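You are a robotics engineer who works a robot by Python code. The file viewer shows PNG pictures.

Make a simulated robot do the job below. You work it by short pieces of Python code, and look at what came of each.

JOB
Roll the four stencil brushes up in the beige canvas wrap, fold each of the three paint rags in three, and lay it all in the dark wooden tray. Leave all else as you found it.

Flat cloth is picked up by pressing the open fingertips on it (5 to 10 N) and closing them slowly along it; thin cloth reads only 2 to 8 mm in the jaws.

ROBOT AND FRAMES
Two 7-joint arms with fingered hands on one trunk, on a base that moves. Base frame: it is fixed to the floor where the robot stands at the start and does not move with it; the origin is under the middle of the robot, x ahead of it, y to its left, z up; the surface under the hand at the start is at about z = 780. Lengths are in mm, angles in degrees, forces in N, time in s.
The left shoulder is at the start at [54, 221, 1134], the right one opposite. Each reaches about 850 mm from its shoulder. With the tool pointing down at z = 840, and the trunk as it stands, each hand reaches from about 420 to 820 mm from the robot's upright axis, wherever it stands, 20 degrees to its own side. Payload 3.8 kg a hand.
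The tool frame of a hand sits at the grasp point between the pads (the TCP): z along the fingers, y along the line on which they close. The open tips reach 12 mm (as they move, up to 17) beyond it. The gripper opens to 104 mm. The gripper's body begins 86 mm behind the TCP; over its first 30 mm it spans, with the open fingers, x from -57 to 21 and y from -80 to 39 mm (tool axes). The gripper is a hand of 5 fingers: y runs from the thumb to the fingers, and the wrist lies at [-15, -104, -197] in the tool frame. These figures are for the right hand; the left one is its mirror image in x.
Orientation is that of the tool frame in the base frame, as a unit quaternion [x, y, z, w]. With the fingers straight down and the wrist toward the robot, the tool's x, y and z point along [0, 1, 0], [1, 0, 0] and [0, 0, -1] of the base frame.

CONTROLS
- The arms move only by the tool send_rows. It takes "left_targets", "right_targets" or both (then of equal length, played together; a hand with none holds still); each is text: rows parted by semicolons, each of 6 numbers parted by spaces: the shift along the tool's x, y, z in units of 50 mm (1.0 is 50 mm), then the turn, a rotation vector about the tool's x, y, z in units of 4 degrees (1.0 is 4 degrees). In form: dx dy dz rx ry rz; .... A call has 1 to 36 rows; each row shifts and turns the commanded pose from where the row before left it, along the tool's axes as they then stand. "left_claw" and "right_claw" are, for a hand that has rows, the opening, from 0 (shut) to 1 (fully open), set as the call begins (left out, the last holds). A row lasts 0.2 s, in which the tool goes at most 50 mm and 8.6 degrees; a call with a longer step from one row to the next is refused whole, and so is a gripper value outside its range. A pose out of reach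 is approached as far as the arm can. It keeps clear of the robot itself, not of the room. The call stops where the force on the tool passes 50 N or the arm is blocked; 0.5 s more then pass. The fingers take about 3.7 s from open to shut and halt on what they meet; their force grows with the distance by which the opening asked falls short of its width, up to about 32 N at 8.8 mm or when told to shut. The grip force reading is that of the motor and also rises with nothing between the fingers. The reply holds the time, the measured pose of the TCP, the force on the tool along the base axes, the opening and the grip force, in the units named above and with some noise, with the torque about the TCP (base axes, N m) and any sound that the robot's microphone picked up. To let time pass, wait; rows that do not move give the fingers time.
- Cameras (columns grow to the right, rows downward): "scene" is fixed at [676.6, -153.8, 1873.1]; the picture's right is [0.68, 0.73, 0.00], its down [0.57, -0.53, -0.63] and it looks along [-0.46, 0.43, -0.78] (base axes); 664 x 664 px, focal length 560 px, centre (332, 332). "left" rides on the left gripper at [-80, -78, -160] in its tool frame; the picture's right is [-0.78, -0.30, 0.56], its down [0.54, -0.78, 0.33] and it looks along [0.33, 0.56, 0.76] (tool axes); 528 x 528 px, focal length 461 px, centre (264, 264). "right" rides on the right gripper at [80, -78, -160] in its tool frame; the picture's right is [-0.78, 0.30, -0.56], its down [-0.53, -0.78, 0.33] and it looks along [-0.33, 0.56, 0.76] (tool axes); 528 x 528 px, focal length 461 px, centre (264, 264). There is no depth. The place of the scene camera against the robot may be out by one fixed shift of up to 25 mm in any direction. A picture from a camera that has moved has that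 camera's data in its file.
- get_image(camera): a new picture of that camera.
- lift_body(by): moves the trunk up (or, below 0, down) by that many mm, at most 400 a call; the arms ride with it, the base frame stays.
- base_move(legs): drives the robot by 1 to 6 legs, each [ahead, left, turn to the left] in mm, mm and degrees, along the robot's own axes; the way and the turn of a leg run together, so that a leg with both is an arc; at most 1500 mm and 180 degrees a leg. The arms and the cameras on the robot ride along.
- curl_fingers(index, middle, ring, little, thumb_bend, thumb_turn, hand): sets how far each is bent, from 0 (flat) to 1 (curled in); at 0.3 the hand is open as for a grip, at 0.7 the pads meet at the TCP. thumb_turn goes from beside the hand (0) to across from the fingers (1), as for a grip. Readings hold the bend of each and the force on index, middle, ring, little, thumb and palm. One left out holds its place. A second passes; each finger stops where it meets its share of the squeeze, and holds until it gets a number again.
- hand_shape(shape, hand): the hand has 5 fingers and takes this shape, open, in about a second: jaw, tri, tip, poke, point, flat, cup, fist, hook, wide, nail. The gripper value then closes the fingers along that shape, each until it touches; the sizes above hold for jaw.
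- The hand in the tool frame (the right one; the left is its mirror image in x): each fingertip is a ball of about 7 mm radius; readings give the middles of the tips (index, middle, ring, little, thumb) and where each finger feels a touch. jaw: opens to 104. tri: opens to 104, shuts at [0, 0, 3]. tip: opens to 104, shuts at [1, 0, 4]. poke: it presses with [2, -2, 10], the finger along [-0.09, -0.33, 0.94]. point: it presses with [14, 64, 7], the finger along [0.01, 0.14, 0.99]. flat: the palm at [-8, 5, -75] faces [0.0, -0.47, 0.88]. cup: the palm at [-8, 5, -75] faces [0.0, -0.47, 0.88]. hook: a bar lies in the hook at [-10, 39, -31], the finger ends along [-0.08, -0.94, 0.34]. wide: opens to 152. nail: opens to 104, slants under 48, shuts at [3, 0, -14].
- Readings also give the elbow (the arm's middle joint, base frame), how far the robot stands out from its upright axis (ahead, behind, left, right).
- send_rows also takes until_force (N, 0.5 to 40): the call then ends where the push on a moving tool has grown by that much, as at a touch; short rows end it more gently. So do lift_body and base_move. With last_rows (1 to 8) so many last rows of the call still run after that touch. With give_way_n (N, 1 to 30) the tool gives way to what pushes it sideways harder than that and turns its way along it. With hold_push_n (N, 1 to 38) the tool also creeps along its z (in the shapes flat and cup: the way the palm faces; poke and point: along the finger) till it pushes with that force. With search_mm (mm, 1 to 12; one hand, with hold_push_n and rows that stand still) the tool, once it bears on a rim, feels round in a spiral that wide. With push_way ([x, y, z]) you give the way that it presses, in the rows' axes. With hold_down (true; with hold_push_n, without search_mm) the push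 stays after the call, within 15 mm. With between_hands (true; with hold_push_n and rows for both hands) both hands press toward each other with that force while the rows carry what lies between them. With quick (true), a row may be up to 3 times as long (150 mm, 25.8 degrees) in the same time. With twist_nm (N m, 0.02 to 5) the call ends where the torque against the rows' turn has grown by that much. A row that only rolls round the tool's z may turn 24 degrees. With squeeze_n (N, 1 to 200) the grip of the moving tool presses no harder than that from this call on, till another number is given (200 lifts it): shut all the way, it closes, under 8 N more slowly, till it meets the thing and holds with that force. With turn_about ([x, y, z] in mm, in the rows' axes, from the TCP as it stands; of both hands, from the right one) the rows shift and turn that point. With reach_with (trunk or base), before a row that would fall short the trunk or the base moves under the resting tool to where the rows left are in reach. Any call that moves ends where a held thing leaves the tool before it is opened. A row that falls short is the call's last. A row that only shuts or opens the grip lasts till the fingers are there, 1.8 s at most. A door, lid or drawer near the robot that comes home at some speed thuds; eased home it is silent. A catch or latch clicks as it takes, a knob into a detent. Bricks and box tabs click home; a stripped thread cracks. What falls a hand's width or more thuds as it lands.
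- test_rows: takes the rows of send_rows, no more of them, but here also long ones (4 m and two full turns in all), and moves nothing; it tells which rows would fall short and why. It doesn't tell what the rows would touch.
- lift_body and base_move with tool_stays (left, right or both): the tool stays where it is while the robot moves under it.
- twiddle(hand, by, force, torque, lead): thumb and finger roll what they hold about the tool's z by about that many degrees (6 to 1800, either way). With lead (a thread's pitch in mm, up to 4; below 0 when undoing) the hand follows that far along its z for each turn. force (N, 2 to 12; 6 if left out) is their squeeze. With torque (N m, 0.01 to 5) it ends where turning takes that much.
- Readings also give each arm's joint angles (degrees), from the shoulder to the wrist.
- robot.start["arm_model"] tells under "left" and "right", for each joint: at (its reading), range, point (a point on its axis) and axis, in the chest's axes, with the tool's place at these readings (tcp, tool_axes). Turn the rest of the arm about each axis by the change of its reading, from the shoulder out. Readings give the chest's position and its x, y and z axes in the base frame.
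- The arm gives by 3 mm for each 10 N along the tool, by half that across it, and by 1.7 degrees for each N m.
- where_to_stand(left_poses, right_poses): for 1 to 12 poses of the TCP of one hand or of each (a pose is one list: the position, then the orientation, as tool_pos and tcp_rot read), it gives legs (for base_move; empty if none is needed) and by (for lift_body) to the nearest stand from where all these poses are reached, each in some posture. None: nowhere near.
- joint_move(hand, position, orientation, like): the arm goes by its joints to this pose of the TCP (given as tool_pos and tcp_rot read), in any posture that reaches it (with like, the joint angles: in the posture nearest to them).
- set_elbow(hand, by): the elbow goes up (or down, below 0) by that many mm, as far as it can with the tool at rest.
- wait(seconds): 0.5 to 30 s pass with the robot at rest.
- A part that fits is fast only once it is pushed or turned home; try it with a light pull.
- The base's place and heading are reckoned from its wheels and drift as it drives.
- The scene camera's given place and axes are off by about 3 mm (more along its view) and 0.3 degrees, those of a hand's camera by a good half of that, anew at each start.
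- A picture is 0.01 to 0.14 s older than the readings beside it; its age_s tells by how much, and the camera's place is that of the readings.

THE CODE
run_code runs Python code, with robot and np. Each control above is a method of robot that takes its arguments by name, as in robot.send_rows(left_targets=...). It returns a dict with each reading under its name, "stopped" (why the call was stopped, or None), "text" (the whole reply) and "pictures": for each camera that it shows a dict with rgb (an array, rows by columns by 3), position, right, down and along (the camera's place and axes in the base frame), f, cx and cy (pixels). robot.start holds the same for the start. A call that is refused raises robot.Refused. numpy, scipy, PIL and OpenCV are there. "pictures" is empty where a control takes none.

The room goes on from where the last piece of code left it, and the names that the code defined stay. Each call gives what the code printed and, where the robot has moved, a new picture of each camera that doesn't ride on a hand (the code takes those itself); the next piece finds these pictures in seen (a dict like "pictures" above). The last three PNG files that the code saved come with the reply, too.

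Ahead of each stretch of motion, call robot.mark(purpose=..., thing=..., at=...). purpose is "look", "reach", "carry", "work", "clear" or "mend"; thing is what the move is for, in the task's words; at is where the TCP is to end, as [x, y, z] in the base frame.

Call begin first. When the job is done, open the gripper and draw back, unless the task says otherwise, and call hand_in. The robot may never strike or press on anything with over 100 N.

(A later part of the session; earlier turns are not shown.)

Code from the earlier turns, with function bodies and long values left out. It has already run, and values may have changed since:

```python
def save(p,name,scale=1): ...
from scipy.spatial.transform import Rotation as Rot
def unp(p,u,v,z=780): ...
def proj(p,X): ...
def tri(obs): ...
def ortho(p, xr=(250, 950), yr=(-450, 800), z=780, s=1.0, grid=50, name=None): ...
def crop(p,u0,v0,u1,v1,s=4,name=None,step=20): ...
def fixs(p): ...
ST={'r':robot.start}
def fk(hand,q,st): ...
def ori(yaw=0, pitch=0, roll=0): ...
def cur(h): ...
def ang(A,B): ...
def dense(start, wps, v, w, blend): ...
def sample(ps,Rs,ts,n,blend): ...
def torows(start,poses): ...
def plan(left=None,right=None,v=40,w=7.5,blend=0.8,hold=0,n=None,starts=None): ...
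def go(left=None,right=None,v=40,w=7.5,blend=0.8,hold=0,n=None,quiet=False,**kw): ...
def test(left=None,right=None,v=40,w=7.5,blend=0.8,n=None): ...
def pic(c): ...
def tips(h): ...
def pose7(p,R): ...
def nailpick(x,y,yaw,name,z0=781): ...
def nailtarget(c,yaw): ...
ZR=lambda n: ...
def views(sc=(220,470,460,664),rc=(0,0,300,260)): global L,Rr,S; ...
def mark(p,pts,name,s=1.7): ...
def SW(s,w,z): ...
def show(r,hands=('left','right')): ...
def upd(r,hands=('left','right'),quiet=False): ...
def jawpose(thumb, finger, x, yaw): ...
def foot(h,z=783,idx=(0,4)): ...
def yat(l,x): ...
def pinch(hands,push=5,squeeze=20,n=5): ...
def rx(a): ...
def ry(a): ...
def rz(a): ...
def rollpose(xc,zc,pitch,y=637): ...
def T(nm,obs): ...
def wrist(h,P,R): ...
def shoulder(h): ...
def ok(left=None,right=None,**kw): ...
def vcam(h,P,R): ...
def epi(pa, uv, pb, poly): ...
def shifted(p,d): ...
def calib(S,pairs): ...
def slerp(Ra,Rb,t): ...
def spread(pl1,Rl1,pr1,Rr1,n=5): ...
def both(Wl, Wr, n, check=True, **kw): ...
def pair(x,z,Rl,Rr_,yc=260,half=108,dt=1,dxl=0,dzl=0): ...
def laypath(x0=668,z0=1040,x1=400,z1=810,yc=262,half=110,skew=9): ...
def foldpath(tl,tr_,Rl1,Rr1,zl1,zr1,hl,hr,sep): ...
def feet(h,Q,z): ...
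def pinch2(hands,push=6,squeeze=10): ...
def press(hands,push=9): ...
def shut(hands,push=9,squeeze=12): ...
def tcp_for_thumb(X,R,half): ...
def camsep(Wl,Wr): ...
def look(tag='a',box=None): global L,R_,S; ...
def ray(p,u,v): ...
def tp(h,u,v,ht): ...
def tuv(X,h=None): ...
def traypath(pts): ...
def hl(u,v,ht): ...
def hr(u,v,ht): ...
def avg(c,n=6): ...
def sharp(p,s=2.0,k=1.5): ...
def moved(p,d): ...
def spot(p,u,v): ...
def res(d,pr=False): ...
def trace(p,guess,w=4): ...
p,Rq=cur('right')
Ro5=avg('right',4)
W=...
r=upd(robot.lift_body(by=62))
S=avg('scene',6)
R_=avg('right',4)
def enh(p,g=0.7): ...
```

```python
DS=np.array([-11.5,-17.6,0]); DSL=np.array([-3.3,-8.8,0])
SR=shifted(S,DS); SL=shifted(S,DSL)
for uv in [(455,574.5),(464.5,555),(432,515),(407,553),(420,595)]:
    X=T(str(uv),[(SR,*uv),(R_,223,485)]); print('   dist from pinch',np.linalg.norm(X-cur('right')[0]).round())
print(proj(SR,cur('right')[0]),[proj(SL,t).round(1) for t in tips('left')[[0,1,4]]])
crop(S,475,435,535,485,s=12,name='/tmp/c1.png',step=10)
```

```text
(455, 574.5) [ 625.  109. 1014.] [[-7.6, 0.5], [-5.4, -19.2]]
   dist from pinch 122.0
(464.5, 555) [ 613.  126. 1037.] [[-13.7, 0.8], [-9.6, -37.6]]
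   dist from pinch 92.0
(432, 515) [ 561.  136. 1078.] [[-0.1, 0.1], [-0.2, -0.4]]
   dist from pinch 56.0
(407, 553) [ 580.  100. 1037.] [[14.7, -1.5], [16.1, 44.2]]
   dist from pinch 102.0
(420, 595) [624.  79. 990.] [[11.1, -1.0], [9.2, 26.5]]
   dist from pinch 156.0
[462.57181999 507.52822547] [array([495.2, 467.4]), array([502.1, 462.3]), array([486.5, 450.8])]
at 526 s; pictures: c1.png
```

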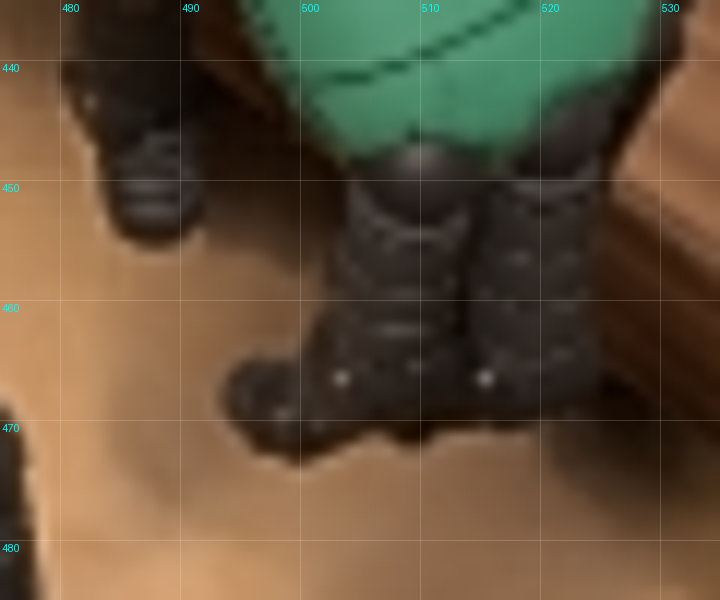

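```python
t=tips('left'); DSL,e=calib(S,[(t[4],(487.7,451.7)),(t[0],(497,468.3))]); print(DSL,e)
SL=shifted(S,DSL); PR=cur('right')[0]
for uv in [(455,574.5),(420,595),(407,553)]:
    print(uv,[(z,unp(SR,*uv,z).round()[:2].tolist(),round(np.linalg.norm(unp(SR,*uv,z)-PR))) for z in (800,830,860,900,915,930)])
print(SL['position'])
```

```text
[-6.42067782 -9.38070045  0.        ] [ 0.3 -0.  -0.3  0. ]
(455, 574.5) [(800, [620.0, 191.0], 323), (830, [622.0, 181.0], 292), (860, [623.0, 171.0], 262), (900, [626.0, 157.0], 223), (915, [627.0, 152.0], 208), (930, [628.0, 147.0], 194)]
(420, 595) [(800, [599.0, 118.0], 323), (830, [602.0, 110.0], 294), (860, [604.0, 102.0], 266), (900, [607.0, 91.0], 231), (915, [608.0, 87.0], 218), (930, [610.0, 83.0], 206)]
(407, 553) [(800, [534.0, 156.0], 325), (830, [538.0, 146.0], 295), (860, [542.0, 137.0], 265), (900, [548.0, 125.0], 226), (915, [550.0, 120.0], 212), (930, [552.0, 116.0], 198)]
[ 689.31348363 -168.96857292 1877.06999894]
at 526 s; pictures: none, as the robot has not moved
```

```python
def Rz_(d): return Rot.from_euler('z',d,degrees=True).as_matrix()
def side(az,dip,roll=-90): return ori(az,90-dip)@Rz_(roll)
print(side(0,0).round(2)); print(ST['r']['right_joint angles'],[ (j['range']) for j in robot.start['arm_model']['right']['joints']] if 'joints' in robot.start['arm_model']['right'] else robot.start['arm_model']['right'])
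for az,dip,ro in [(0,25,-90),(-20,25,-90),(-35,25,-90),(-20,40,-90),(-35,40,-80),(-20,10,-90)]:
    for P in ([590,130,1130],[600,60,1130]):
        print(az,dip,ro,P,ok(right=[(np.array(P,float),side(az,dip,ro))]))
```

```text
[[-0.  0.  1.]
 [ 0.  1.  0.]
 [-1.  0. -0.]]
[77.1, 48.0, -45.8, 114.0, 42.0, -72.5, 42.2] {'at': [87.14, 14.29, -64.44, 85.65, 42.32, -93.61, 58.85], 'range': [[-66.0, 170.0], [-23.0, 147.0], [-147.0, 147.0], [2.0, 144.0], [-164.0, 164.0], [-115.0, 115.0], [-172.0, 172.0]], 'point': [[39.7, -152.2, 0.2], [39.7, -221.2, 0.2], [124.5, -242.8, -4.0], [329.5, -267.4, -1.4], [390.8, -187.1, 39.8], [461.3, 3.1, 132.4], [500.9, 2.9, 94.2]], 'axis': [[0.0, -1.0, -0.0001], [-0.0497, 0.0001, -0.9988], [0.9679, -0.2468, -0.0482], [-0.0615, -0.4182, 0.9062], [0.3165, 0.8529, 0.4151], [0.5918, -0.5195, 0.6163], [0.7199, -0.0032, -0.694]], 'slides': [False, False, False, False, False, False, False], 'tcp': [595.6, 17.5, -46.0], 'tool_axes': [[0.0041, 1.0, -0.0003], [0.9875, -0.004, 0.1573], [0.1573, -0.0009, -0.9876]]}
0 25 -90 [590, 130, 1130] (True, 'every row is in reach')
0 25 -90 [600, 60, 1130] (True, 'every row is in reach')
-20 25 -90 [590, 130, 1130] (True, 'every row is in reach')
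-20 25 -90 [600, 60, 1130] (True, 'every row is in reach')
-35 25 -90 [590, 130, 1130] (True, 'every row is in reach')
-35 25 -90 [600, 60, 1130] (True, 'every row is in reach')
-20 40 -90 [590, 130, 1130] (True, 'every row is in reach')
-20 40 -90 [600, 60, 1130] (True, 'every row is in reach')
-35 40 -80 [590, 130, 1130] (True, 'every row is in reach')
-35 40 -80 [600, 60, 1130] (True, 'every row is in reach')
-20 10 -90 [590, 130, 1130] (True, 'every row is in reach')
-20 10 -90 [600, 60, 1130] (True, 'every row is in reach')
at 526 s; pictures: scene
```

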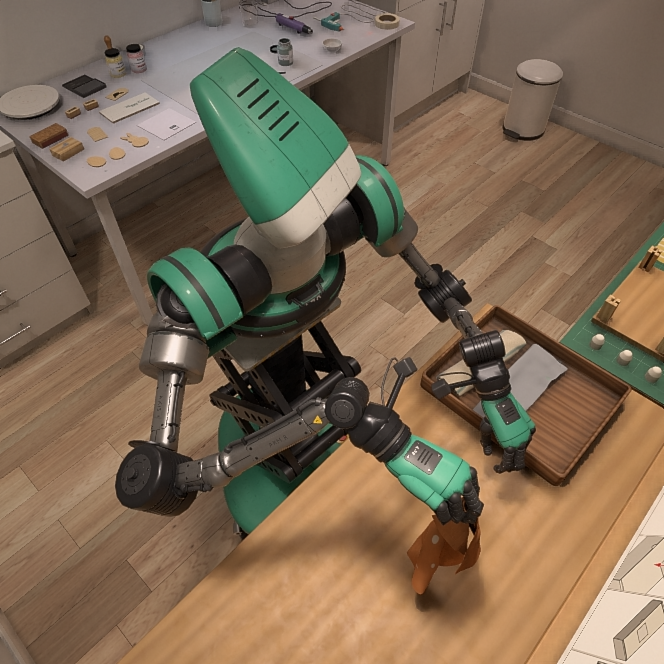

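```python
Wr=[(np.array([595,150,1135.]),side(-25,25))]; Wl=[(np.array([535,275,925.]),side(-58,15))]
print(ok(left=Wl,right=Wr))
robot.mark(purpose='reach',thing='second corner of the orange paint rag',at=[590,155,930])
r=go(left=Wl,right=Wr,left_claw=0.3)
robot.wait(seconds=0.5)
look(box=(330,380,600,664)); print(r['left_elbow'],r['right_elbow'])
```

```text
(True, 'every row is in reach')
t 529.2 stopped: None
  left [534.6, 275.6, 926.6] y [ 0.85  0.53 -0.  ] z [ 0.51 -0.82 -0.26] F [-0.2, 0.0, 0.0] open 30.0 grip 0.1
  right [594.2, 150.0, 1136.7] y [ 0.42  0.91 -0.  ] z [ 0.82 -0.39 -0.42] F [-0.3, 0.5, -0.1] open 0.0 grip 12.1
[87.9, 558.9, 848.1] [225.9, -128.9, 1116.1]
at 531 s; pictures: scene, s.png, h.png
```

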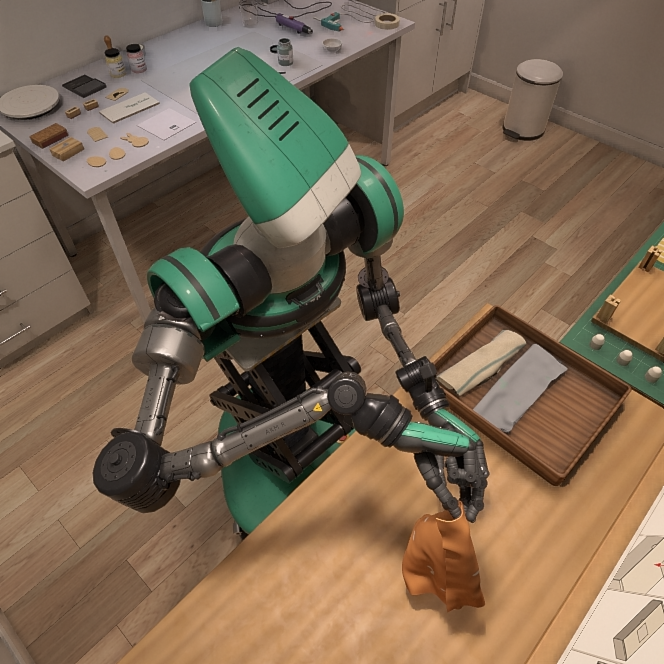

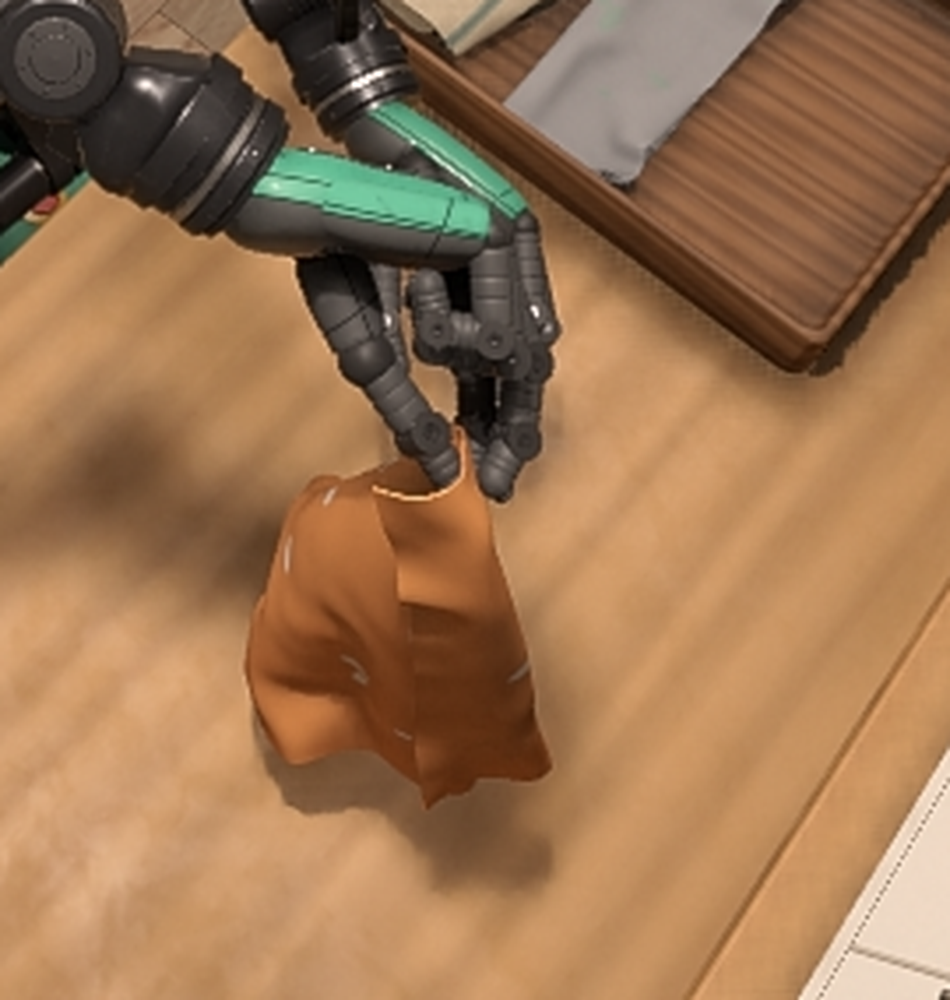

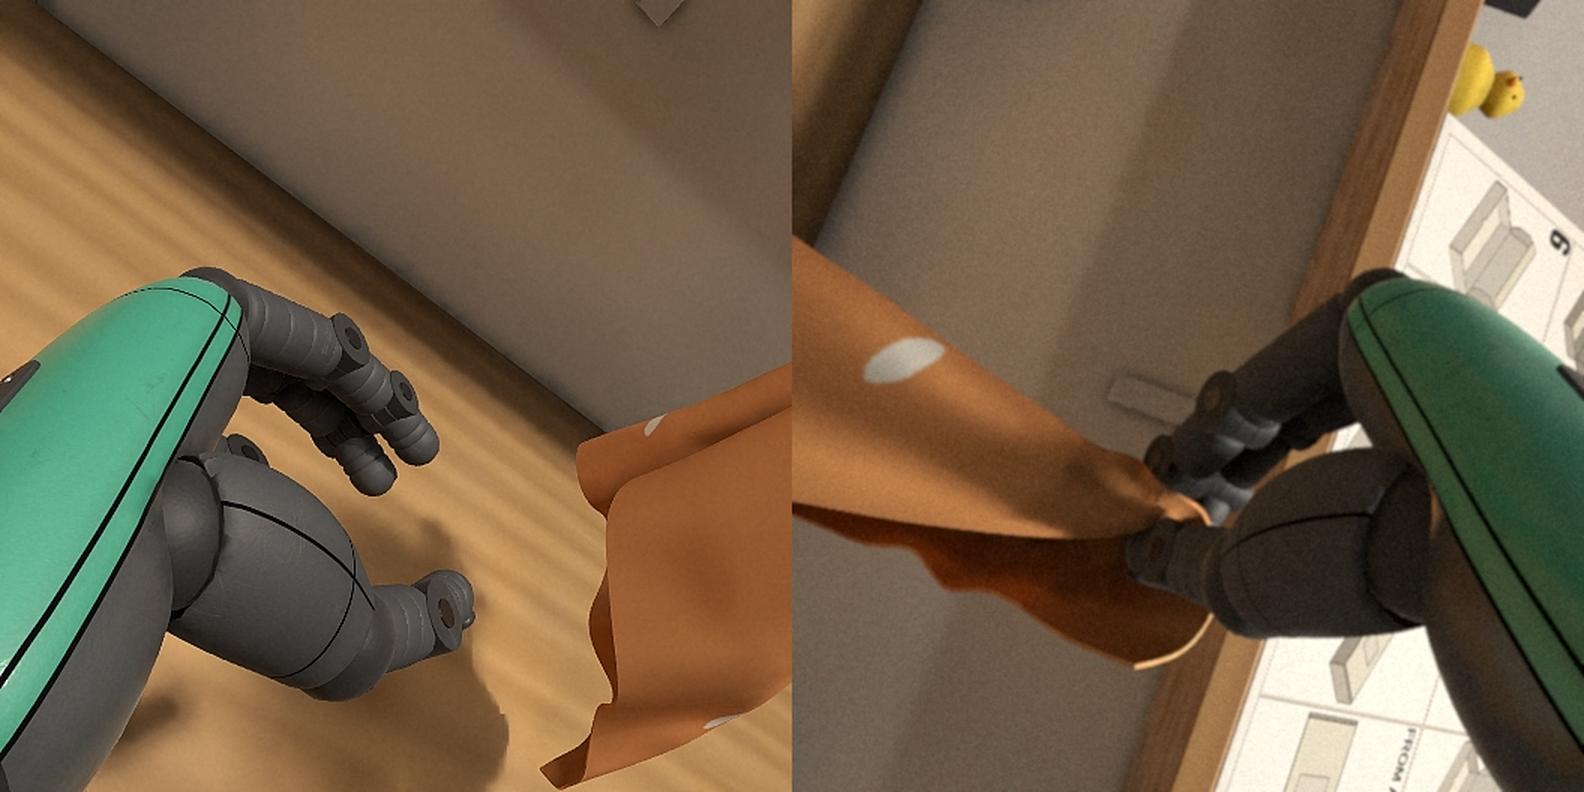

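```python
S=avg('scene',6); L=avg('left',3); R_=avg('right',4)
SR=shifted(S,DS); SL=shifted(S,DSL)
crop(enh(sharp(S,1.0,0.8),0.85),390,495,500,620,s=9,name='/tmp/c1.png',step=10)
crop(enh(L,0.8),340,230,528,528,s=3.8,name='/tmp/c2.png',step=20)
crop(enh(sharp(R_),0.7),0,140,320,470,s=3.2,name='/tmp/c3.png',step=20)
T('C3',[(SR,436,518.7),(R_,229,445)])
```

```text
C3 [ 578.  114. 1138.] [[0.7, -0.5], [-2.0, 2.6]]
at 531 s; pictures: c1.png, c2.png, c3.png
```

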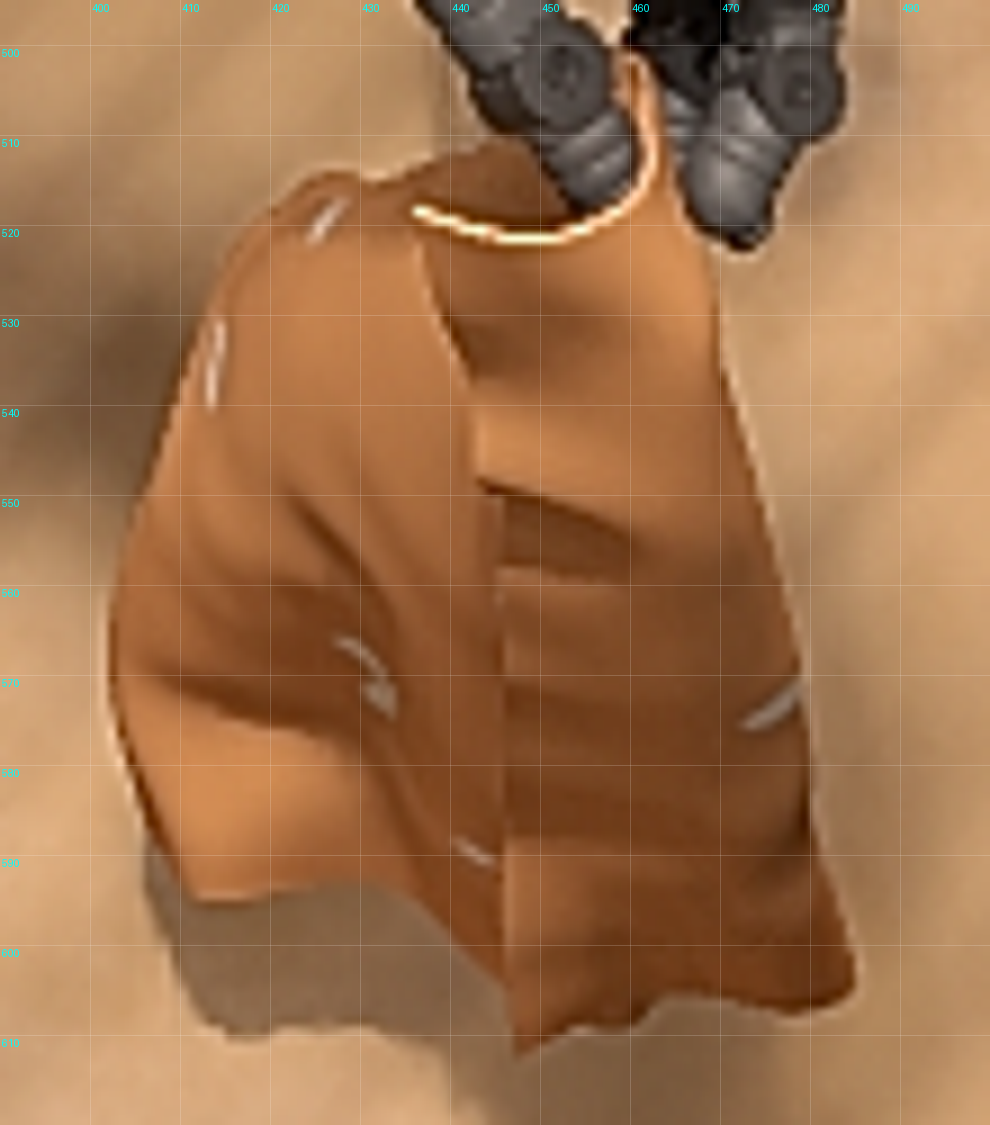

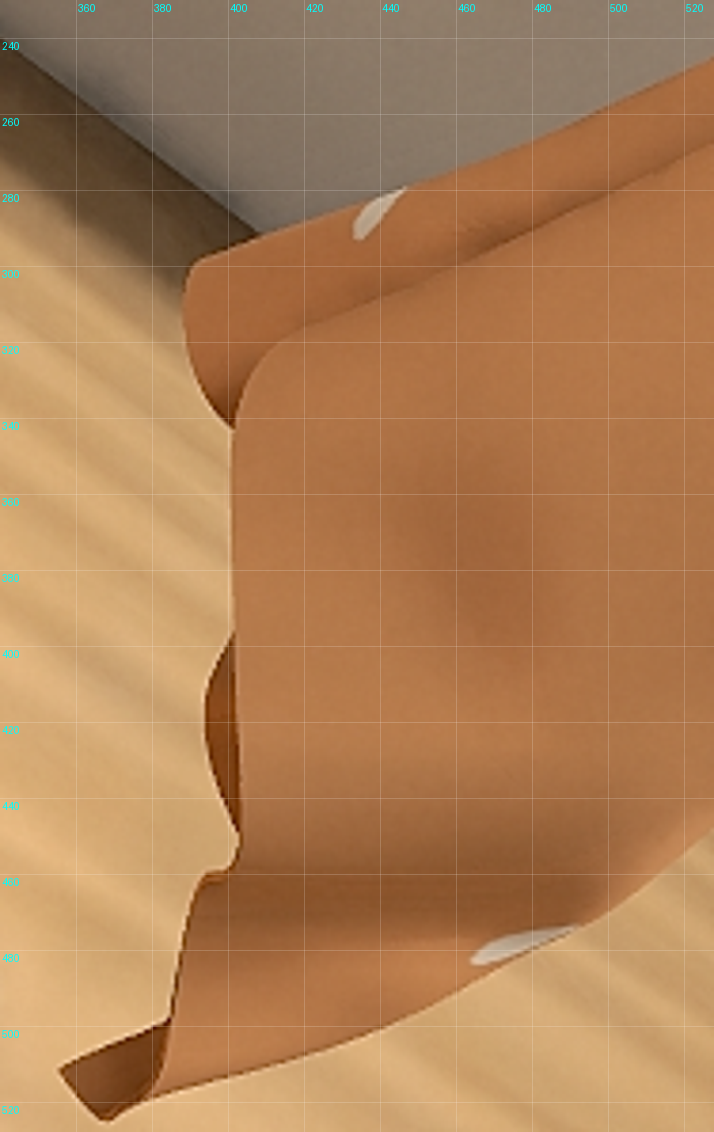

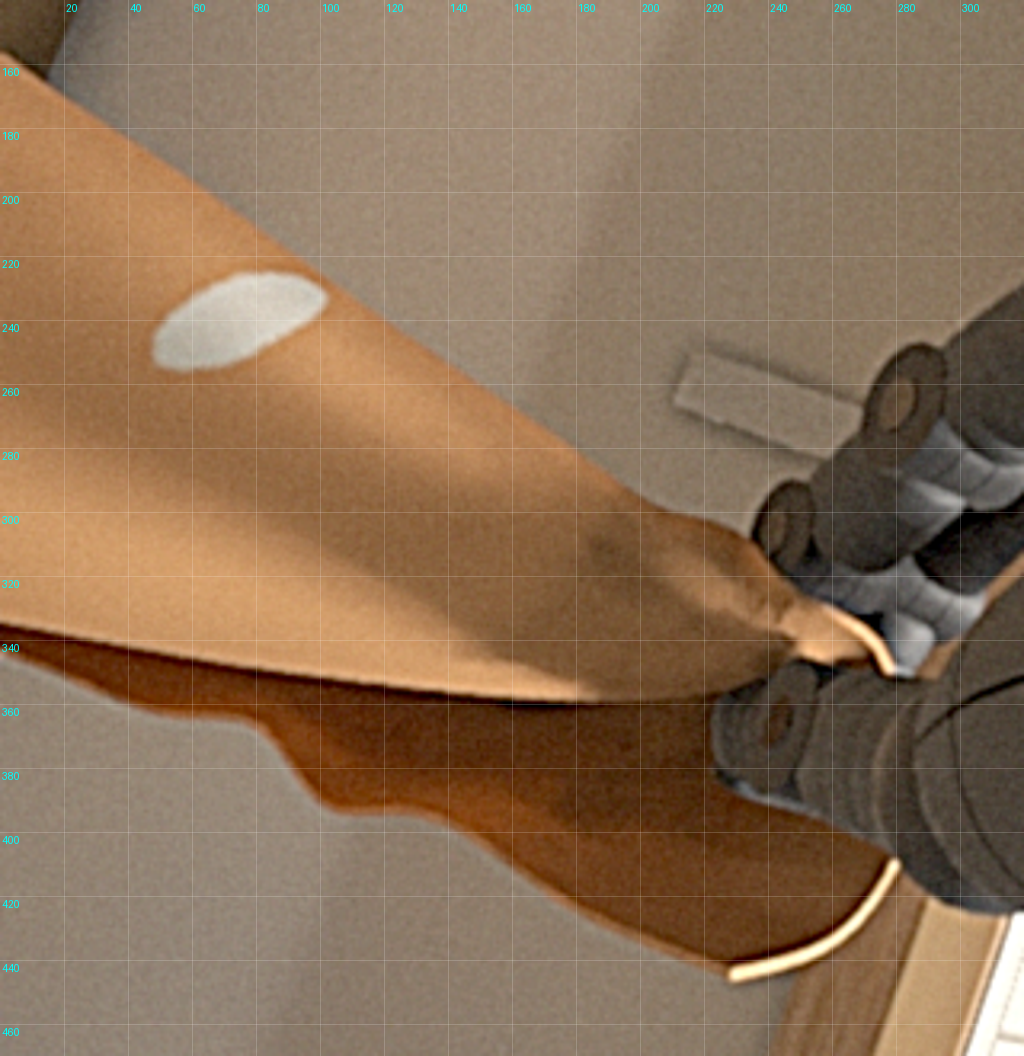

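```python
PRl=cur('right')[0]-DS+DSL   # pinch in the left hand's frame
def mind(p,u,v,P):
    d=ray(p,u,v); o=np.array(p['position']); t=(P-o)@d; X=o+t*d; return np.linalg.norm(X-P),t,X
for uv in [(412,320),(403,335),(401,380),(402,455),(393,461),(385,498),(355,511),(368,524),(390,302),(394,420)]:
    m,t,X=mind(L,*uv,PRl); print(uv,round(m),round(t),X.round())
for a_,b_ in [((355,511),(411,595)),((368,524),(411,595)),((390,302),(485,604)),((394,420),(447.5,612)),((439,286),(476,574)),((478,478),(414,535)),((478,478),(426,520))]:
    X=T(str(a_)+str(b_),[(L,*a_),(SL,*b_)]); print('    ',np.linalg.norm(X-PRl).round())
print(PRl,L['position'],proj(L,PRl))
```

```text
(412, 320) 192 219 [562. 229. 962.]
(403, 335) 198 213 [554. 231. 958.]
(401, 380) 209 203 [534. 228. 951.]
(402, 455) 224 186 [502. 228. 947.]
(393, 461) 228 181 [497. 232. 946.]
(385, 498) 237 169 [481. 238. 947.]
(355, 511) 247 154 [471. 252. 948.]
(368, 524) 246 156 [469. 247. 948.]
(390, 302) 197 214 [565. 241. 961.]
(394, 420) 219 192 [515. 230. 948.]
(355, 511)(411, 595) [588. 110. 801.] [[-3.5, -10.3], [-3.9, -0.8]]
     339.0
(368, 524)(411, 595) [584. 106. 807.] [[-6.2, -18.4], [-6.7, -1.6]]
     334.0
(390, 302)(485, 604) [691. 164. 899.] [[-1.1, -2.7], [-1.4, 0.3]]
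     255.0
(394, 420)(447.5, 612) [647. 117. 849.] [[-6.9, -17.5], [-8.3, -0.7]]
     295.0
(439, 286)(476, 574) [655. 173. 948.] [[-0.8, -1.7], [-0.8, 0.2]]
     197.0
(478, 478)(414, 535) [541. 152. 929.] [[-4.7, -9.7], [-2.7, -0.5]]
     216.0
(478, 478)(426, 520) [534. 177. 941.] [[-13.8, -29.5], [-7.5, -1.5]]
     207.0
[ 599.27932218  158.21929955 1136.7       ] [ 397.9  347.4 1044.5] [917.01082301  93.98179603]
at 531 s; pictures: none, as the robot has not moved
```

```python
print(ST['r']['right_joint angles'],ST['r']['left_joint angles'])
for yw,pt in [(105,28),(115,28),(115,18),(125,15),(135,10),(150,0)]:
    for P in ([520,170,1130],[480,200,1130]):
        print(yw,pt,P,ok(right=[(np.array(P,float),ori(yw,pt))]))
for az in (-110,-125,-140):
    for P in ([570,290,940],[520,210,935],[480,240,935]):
        print(az,P,ok(left=[(np.array(P,float),side(az,10))]))
```

```text
[88.1, 53.6, -61.3, 118.3, 41.4, -61.8, -22.5] [11.7, 7.4, -30.2, 117.0, -14.6, -40.3, 102.4]
105 28 [520, 170, 1130] (True, 'every row is in reach')
105 28 [480, 200, 1130] (True, 'every row is in reach')
115 28 [520, 170, 1130] (True, 'every row is in reach')
115 28 [480, 200, 1130] (True, 'every row is in reach')
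115 18 [520, 170, 1130] (True, 'every row is in reach')
115 18 [480, 200, 1130] (True, 'every row is in reach')
125 15 [520, 170, 1130] (True, 'every row is in reach')
125 15 [480, 200, 1130] (True, 'every row is in reach')
135 10 [520, 170, 1130] (False, 'right hand would fall short: row 13 (row 13: joint 5, 6 at its end (1 is at the shoulder); short by 2.0 mm and 3.0 degrees; the last pose is in reach with the trunk moved')
135 10 [480, 200, 1130] (True, 'every row is in reach')
150 0 [520, 170, 1130] (False, 'right hand would fall short: row 14 (row 14: joint 5, 6 at its end (1 is at the shoulder); short by 1.0 mm and 4.0 degrees; the last pose is in reach with the trunk moved')
150 0 [480, 200, 1130] (True, 'every row is in reach')
-110 [570, 290, 940] (True, 'every row is in reach')
-110 [520, 210, 935] (True, 'every row is in reach')
-110 [480, 240, 935] (True, 'every row is in reach')
-125 [570, 290, 940] (True, 'every row is in reach')
-125 [520, 210, 935] (True, 'every row is in reach')
-125 [480, 240, 935] (True, 'every row is in reach')
-140 [570, 290, 940] (True, 'every row is in reach')
-140 [520, 210, 935] (True, 'every row is in reach')
-140 [480, 240, 935] (True, 'every row is in reach')
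at 531 s; pictures: scene
```

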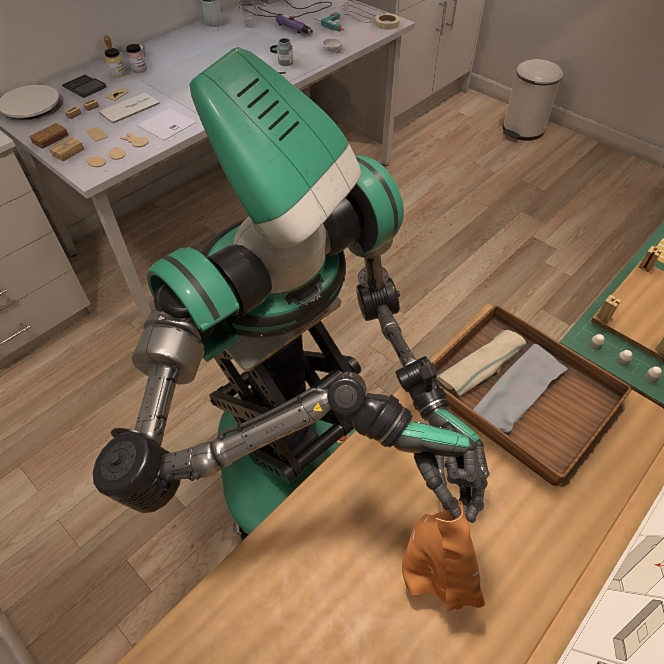

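```python
Wr=[(np.array([550,175,1150.]),slerp(cur('right')[1],ori(98,25),0.5)),(np.array([505,205,1160.]),ori(98,25))]
Wl=[(np.array([560,305,955.]),side(-95,15)),(np.array([572,310,968.]),side(-132,15))]
robot.mark(purpose='reach',thing='second corner of the orange paint rag',at=[512,242,960])
r=both(Wl,Wr,15)
robot.wait(seconds=0.5)
look(box=(300,330,600,630)); print(r['left_elbow'],r['right_elbow'])
```

```text
t 534.7 stopped: None
  left [572.4, 309.6, 967.4] y [ 0.74 -0.67  0.  ] z [-0.65 -0.72 -0.25] F [0.2, -0.2, -0.1] open 30.0 grip 0.0
  right [504.3, 205.0, 1159.6] y [-0.13  0.9   0.43] z [-0.06  0.42 -0.9 ] F [0.1, 0.7, -0.2] open 0.0 grip 12.4
[305.9, 604.2, 1019.2] [281.0, -66.8, 1121.9]
at 537 s; pictures: scene, s.png, h.png
```

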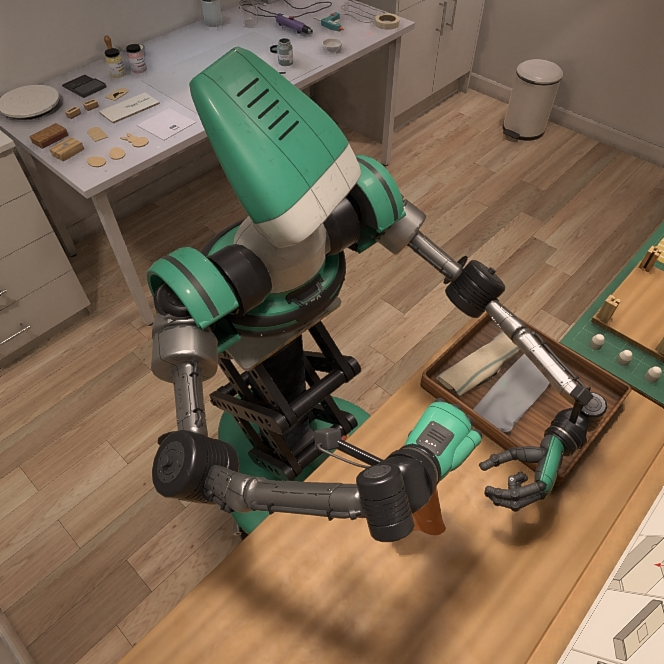

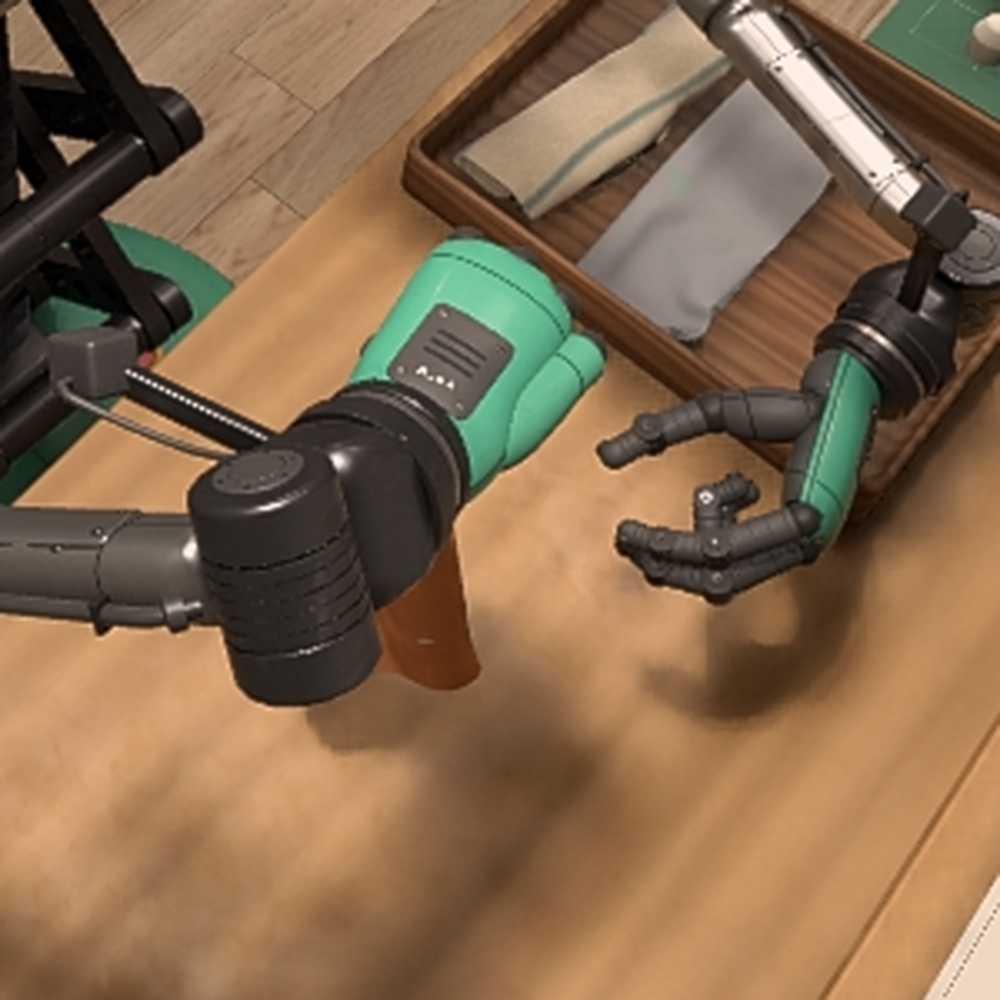

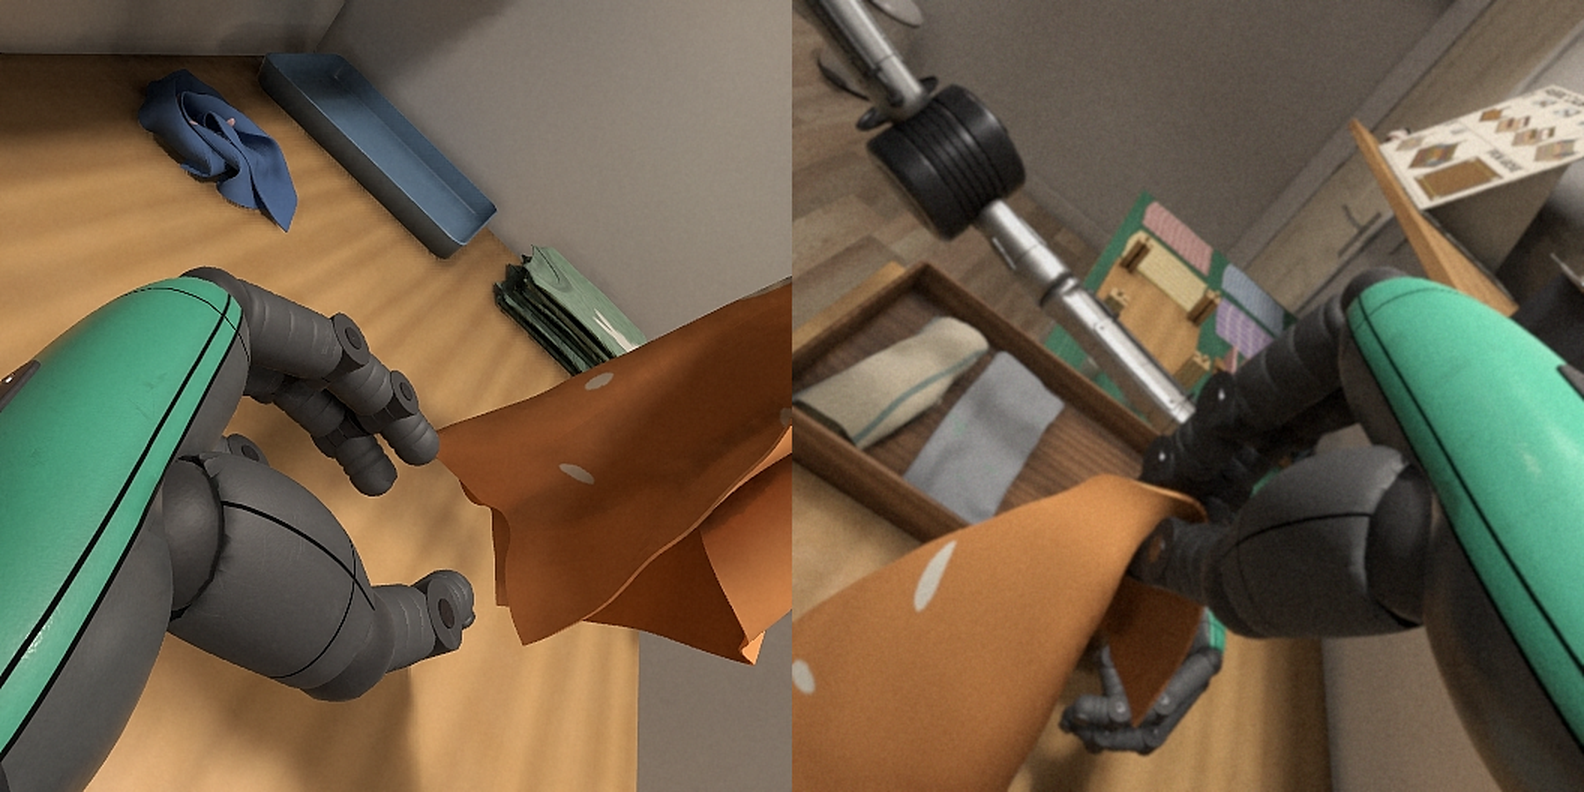

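```python
L=avg('left',3); S=avg('scene',4); SL=shifted(S,DSL); Lblue1=L
crop(enh(L,0.7),280,170,528,460,s=4,name='/tmp/c1.png',step=20)
PRl=cur('right')[0]-DS+DSL
def onsphere(p,u,v,P,r):
    m,t,X=mind(p,u,v,P); 
    if m>r: return None
    d=ray(p,u,v); return (X+d*np.sqrt(r*r-m*m)).round(1)
for uv in [(349,430),(503,443),(331,403),(293,287),(468,353)]:
    m,t,X=mind(L,*uv,PRl); print(uv,round(m),round(t),[ (r_,onsphere(L,*uv,PRl,r_)) for r_ in (215,250,325)])
print(PRl,L['position'],proj(L,PRl), 'down in picture',proj(L,np.array([505,230,950]))-proj(L,np.array([505,230,1000])))
```

```text
(349, 430) 215 174 [(215, array([538.1, 331.6, 982.4])), (250, array([492. , 242.1, 911.9])), (325, array([448.4, 157.6, 845.3]))]
(503, 443) 178 212 [(215, array([420. , 212.7, 964.1])), (250, array([389.5, 171.7, 944.2])), (325, array([336. ,  99.7, 909.2]))]
(331, 403) 214 174 [(215, array([544.8, 319. , 975.8])), (250, array([508.6, 233.5, 910.4])), (325, array([471.8, 146.4, 843.8]))]
(293, 287) 205 185 [(215, array([580.2, 248.5, 959.7])), (250, array([572.3, 180.7, 919.8])), (325, array([561.3,  86.9, 864.7]))]
(468, 353) 159 226 [(215, array([447.5, 148. , 964.3])), (250, array([427.1, 107.3, 948.7])), (325, array([388.7,  30.8, 919.3]))]
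[ 509.37932218  213.21929955 1159.6       ] [ 605.1  461.6 1084.9] [786.57577273  75.84136836] down in picture [-70.02968668  45.4917955 ]
at 537 s; pictures: c1.png
```

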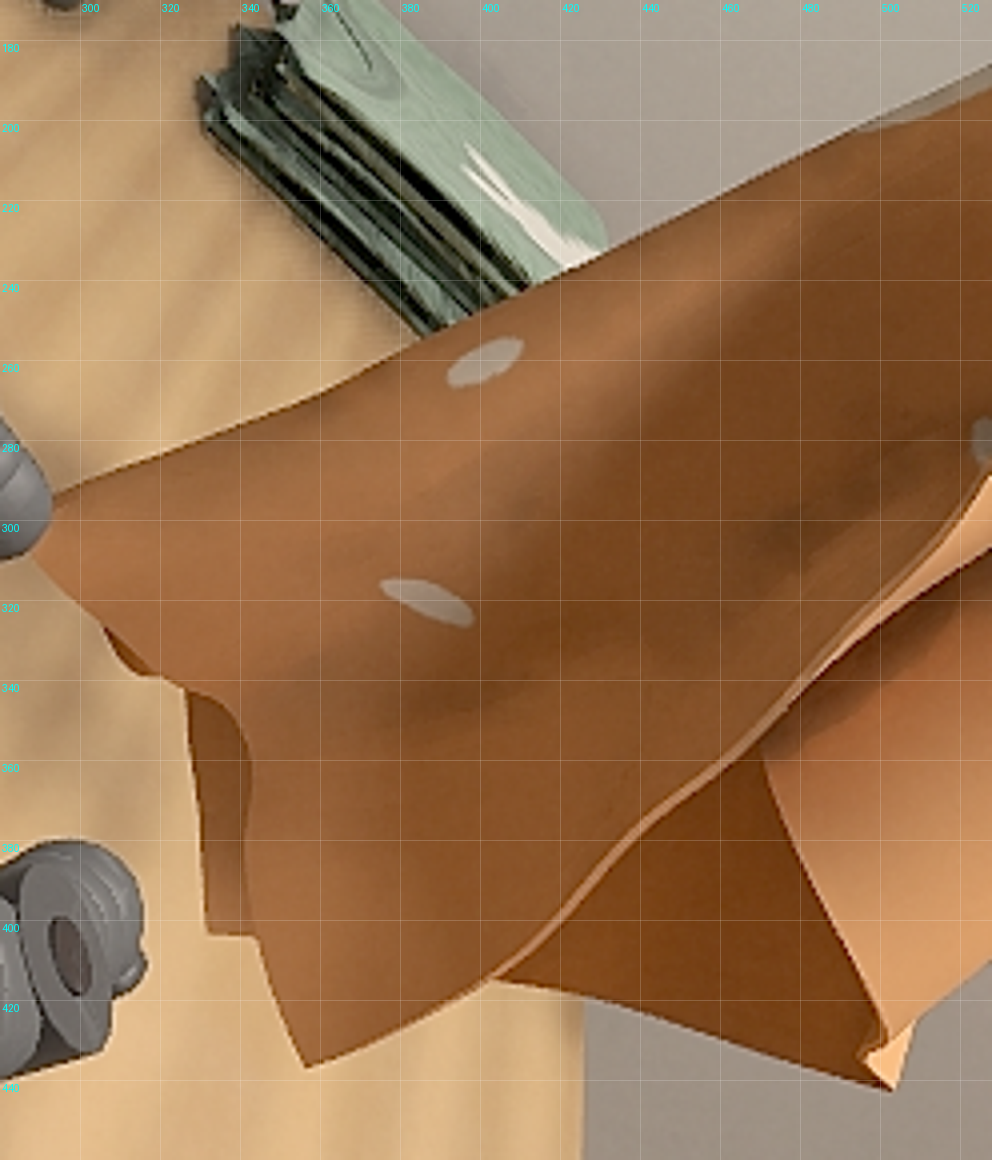

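```python
for uv,r_ in [((357,437),250),((345,405),248),((341,380),246),((342,355),245),((326,342),245),((305,325),247),((288,305),250),((403,415),222),((440,377),195),((470,355),175)]:
    print(uv,onsphere(L,*uv,PRl,r_),onsphere(L,*uv,PRl,r_+10))
crop(enh(S),400,480,460,550,s=10,name='/tmp/c1.png',step=10)
print(T('lobe',[(SL,443,531),(L,286,300)]))
```

```text
(357, 437) [485.6 242.2 912.4] [478.4 228.8 901.9]
(345, 405) [499.8 227.2 912.2] [493.7 213.5 902.1]
(341, 380) [509.  212.5 913.6] [503.7 198.6 904.1]
(342, 355) [515.7 192.7 915.5] [511.1 179.  906.9]
(326, 342) [530.8 196.1 916.1] [526.8 181.9 907.1]
(305, 325) [549.8 199.7 916.3] [546.7 185.  906.9]
(288, 305) [567.4 197.7 916.9] [565.3 182.9 907.5]
(403, 415) [478.  232.6 940.7] [469.5 217.3 931.1]
(440, 377) [477.7 215.5 967.2] [469.  198.7 959.2]
(470, 355) [476.5 209.  987.8] [467.3 190.9 980.8]
lobe [572. 199. 920.] [[-0.4, -0.4], [-1.2, -1.0]]
[572.06214787 199.26625646 919.54882769]
at 537 s; pictures: c1.png
```

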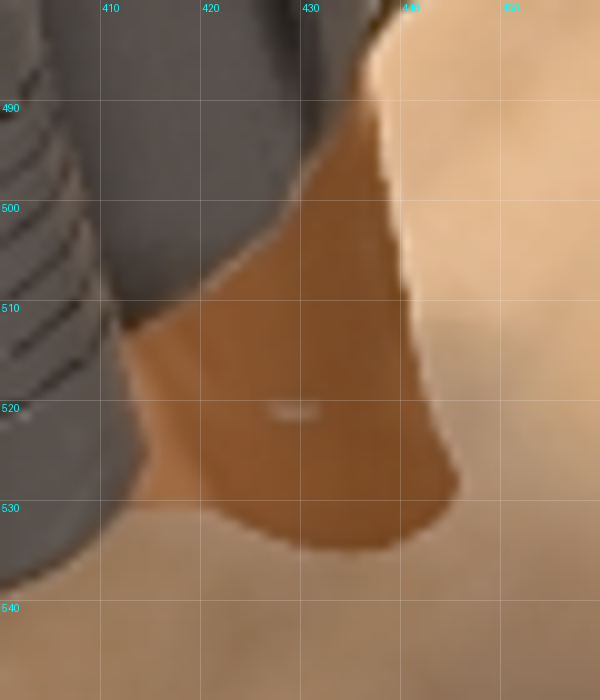

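```python
La=L
Wl=[(np.array([520,305,950.]),side(-98,12)),(np.array([470,287,934.]),side(-66,8))]
print(ok(left=Wl))
robot.mark(purpose='reach',thing='second corner of the orange paint rag',at=[494,232,925])
r=go(left=Wl); print(r['left_elbow'])
robot.wait(seconds=0.5)
L=avg('left',3); S=avg('scene',3)
crop(enh(L,0.7),220,200,528,528,s=3.3,name='/tmp/c1.png',step=20)
```

```text
(True, 'every row is in reach')
t 539.3 stopped: None
  left [470.2, 286.8, 934.2] y [0.91 0.41 0.  ] z [ 0.4  -0.9  -0.14] F [-0.1, 0.0, 0.2] open 30.0 grip 0.1
[258.0, 729.0, 1067.8]
at 540 s; pictures: scene, c1.png
```

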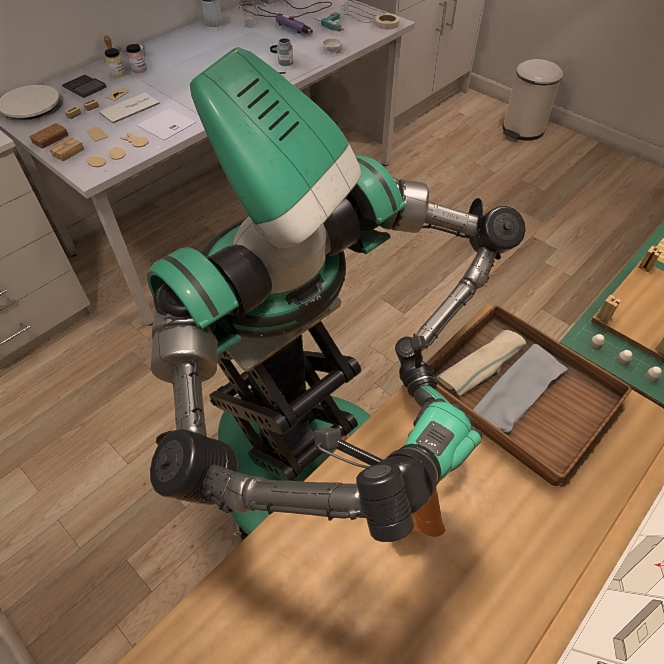

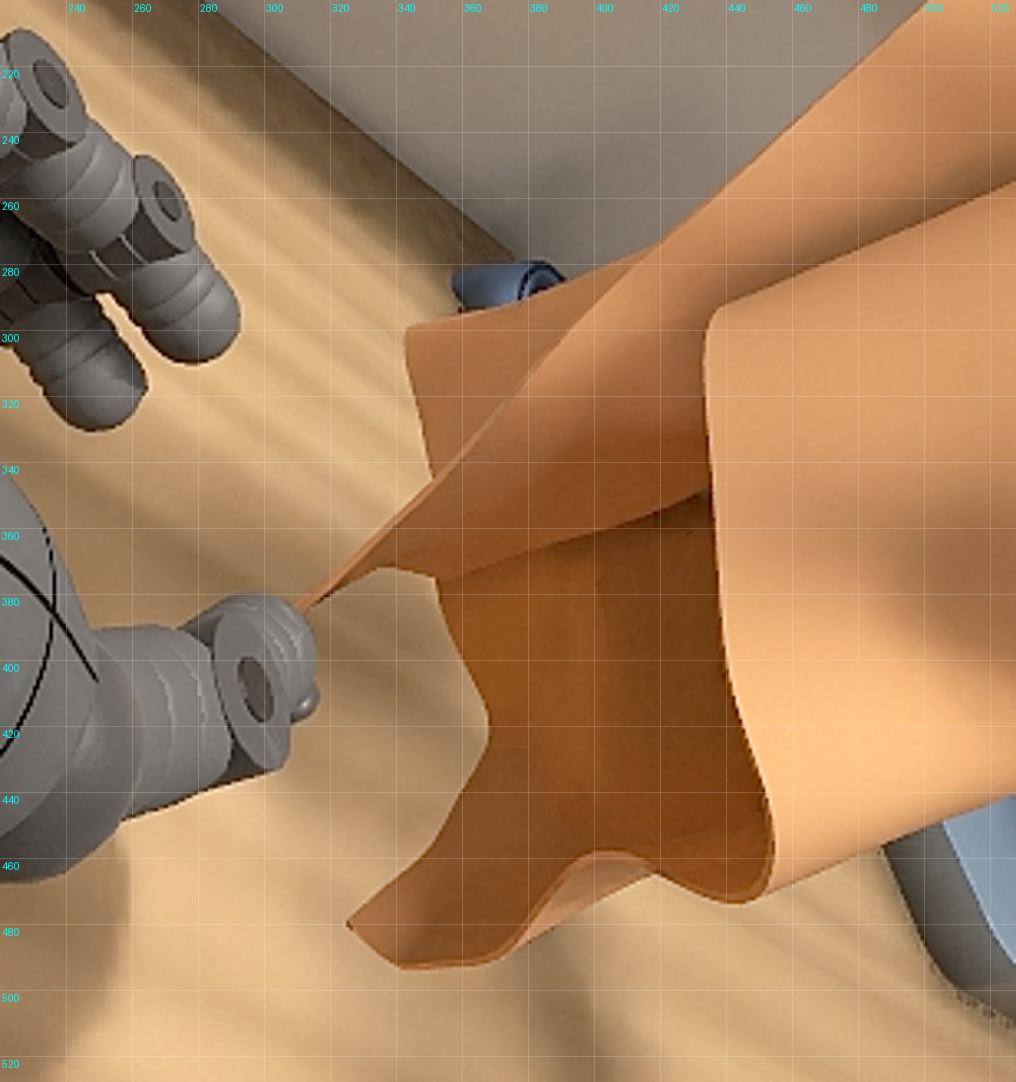

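```python
poly=[(280,410),(311,383),(351,345),(390,302),(420,274),(500,200)]
for uv in [(357,437),(380,427),(403,415),(440,377),(470,355)]: 
    X,e=epi(La,uv,L,poly); print(uv,X,e,np.linalg.norm(X-PRl).round(),proj(L,X).round())
polyb=[(300,392),(315,383),(335,372),(352,375),(356,390),(368,420)]
for uv in [(350,420),(345,405),(341,380),(342,355)]: print('bottom',uv,epi(La,uv,L,polyb))
T('C1',[(La,331,403),(L,325,480)])
print('C2?',mind(L,436,295,PRl)[0],onsphere(L,436,295,PRl,215), epi(L,(436,295),La,[(502,428),(470,357),(440,290)]))
```

```text
(357, 437) [486. 243. 913.] 0.1 249.0 [307. 388.]
(380, 427) [487. 247. 933.] 0.5 230.0 [331. 363.]
(403, 415) [488. 250. 952.] 0.8 212.0 [358. 339.]
(440, 377) [497. 252. 985.] 0.4 179.0 [409. 284.]
(470, 355) [ 500.  254. 1005.] 1.2 160.0 [443. 251.]
bottom (350, 420) (array([494., 235., 913.]), np.float64(0.4))
bottom (345, 405) (array([500., 228., 913.]), np.float64(0.3))
bottom (341, 380) (array([510., 215., 915.]), np.float64(0.3))
bottom (342, 355) (array([508., 170., 901.]), np.float64(3.6))
C1 [483. 173. 863.] [[-0.7, 0.8], [1.4, -0.1]]
C2? 172.13208344409307 [581.1 156.7 964.9] (array([473., 261., 996.]), np.float64(0.2))
at 540 s; pictures: none, as the robot has not moved
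```

```python
Rq=side(-58,5); tgt=np.array([495.5,235.5,927.]); P=tgt-3*Rq[:,2]
Wl=[(P-28*Rq[:,2]+np.array([0,2,0]),Rq),(P,Rq)]
robot.mark(purpose='reach',thing='second corner of the orange paint rag',at=P.round().tolist())
r=go(left=Wl,n=6)
L=avg('left',2); crop(enh(L,0.7),200,220,440,460,s=4,name='/tmp/c1.png',step=20); print(proj(L,cur('left')[0]),proj(L,np.array([486,243,913.])))
```

```text
t 541.7 stopped: None
  left [493.8, 238.0, 927.4] y [0.85 0.53 0.  ] z [ 0.52 -0.85 -0.08] F [-0.4, -0.1, -0.2] open 30.0 grip 0.1
[274.43438051 350.229659  ] [239.23170438 372.87961932]
at 542 s; pictures: scene, c1.png
```

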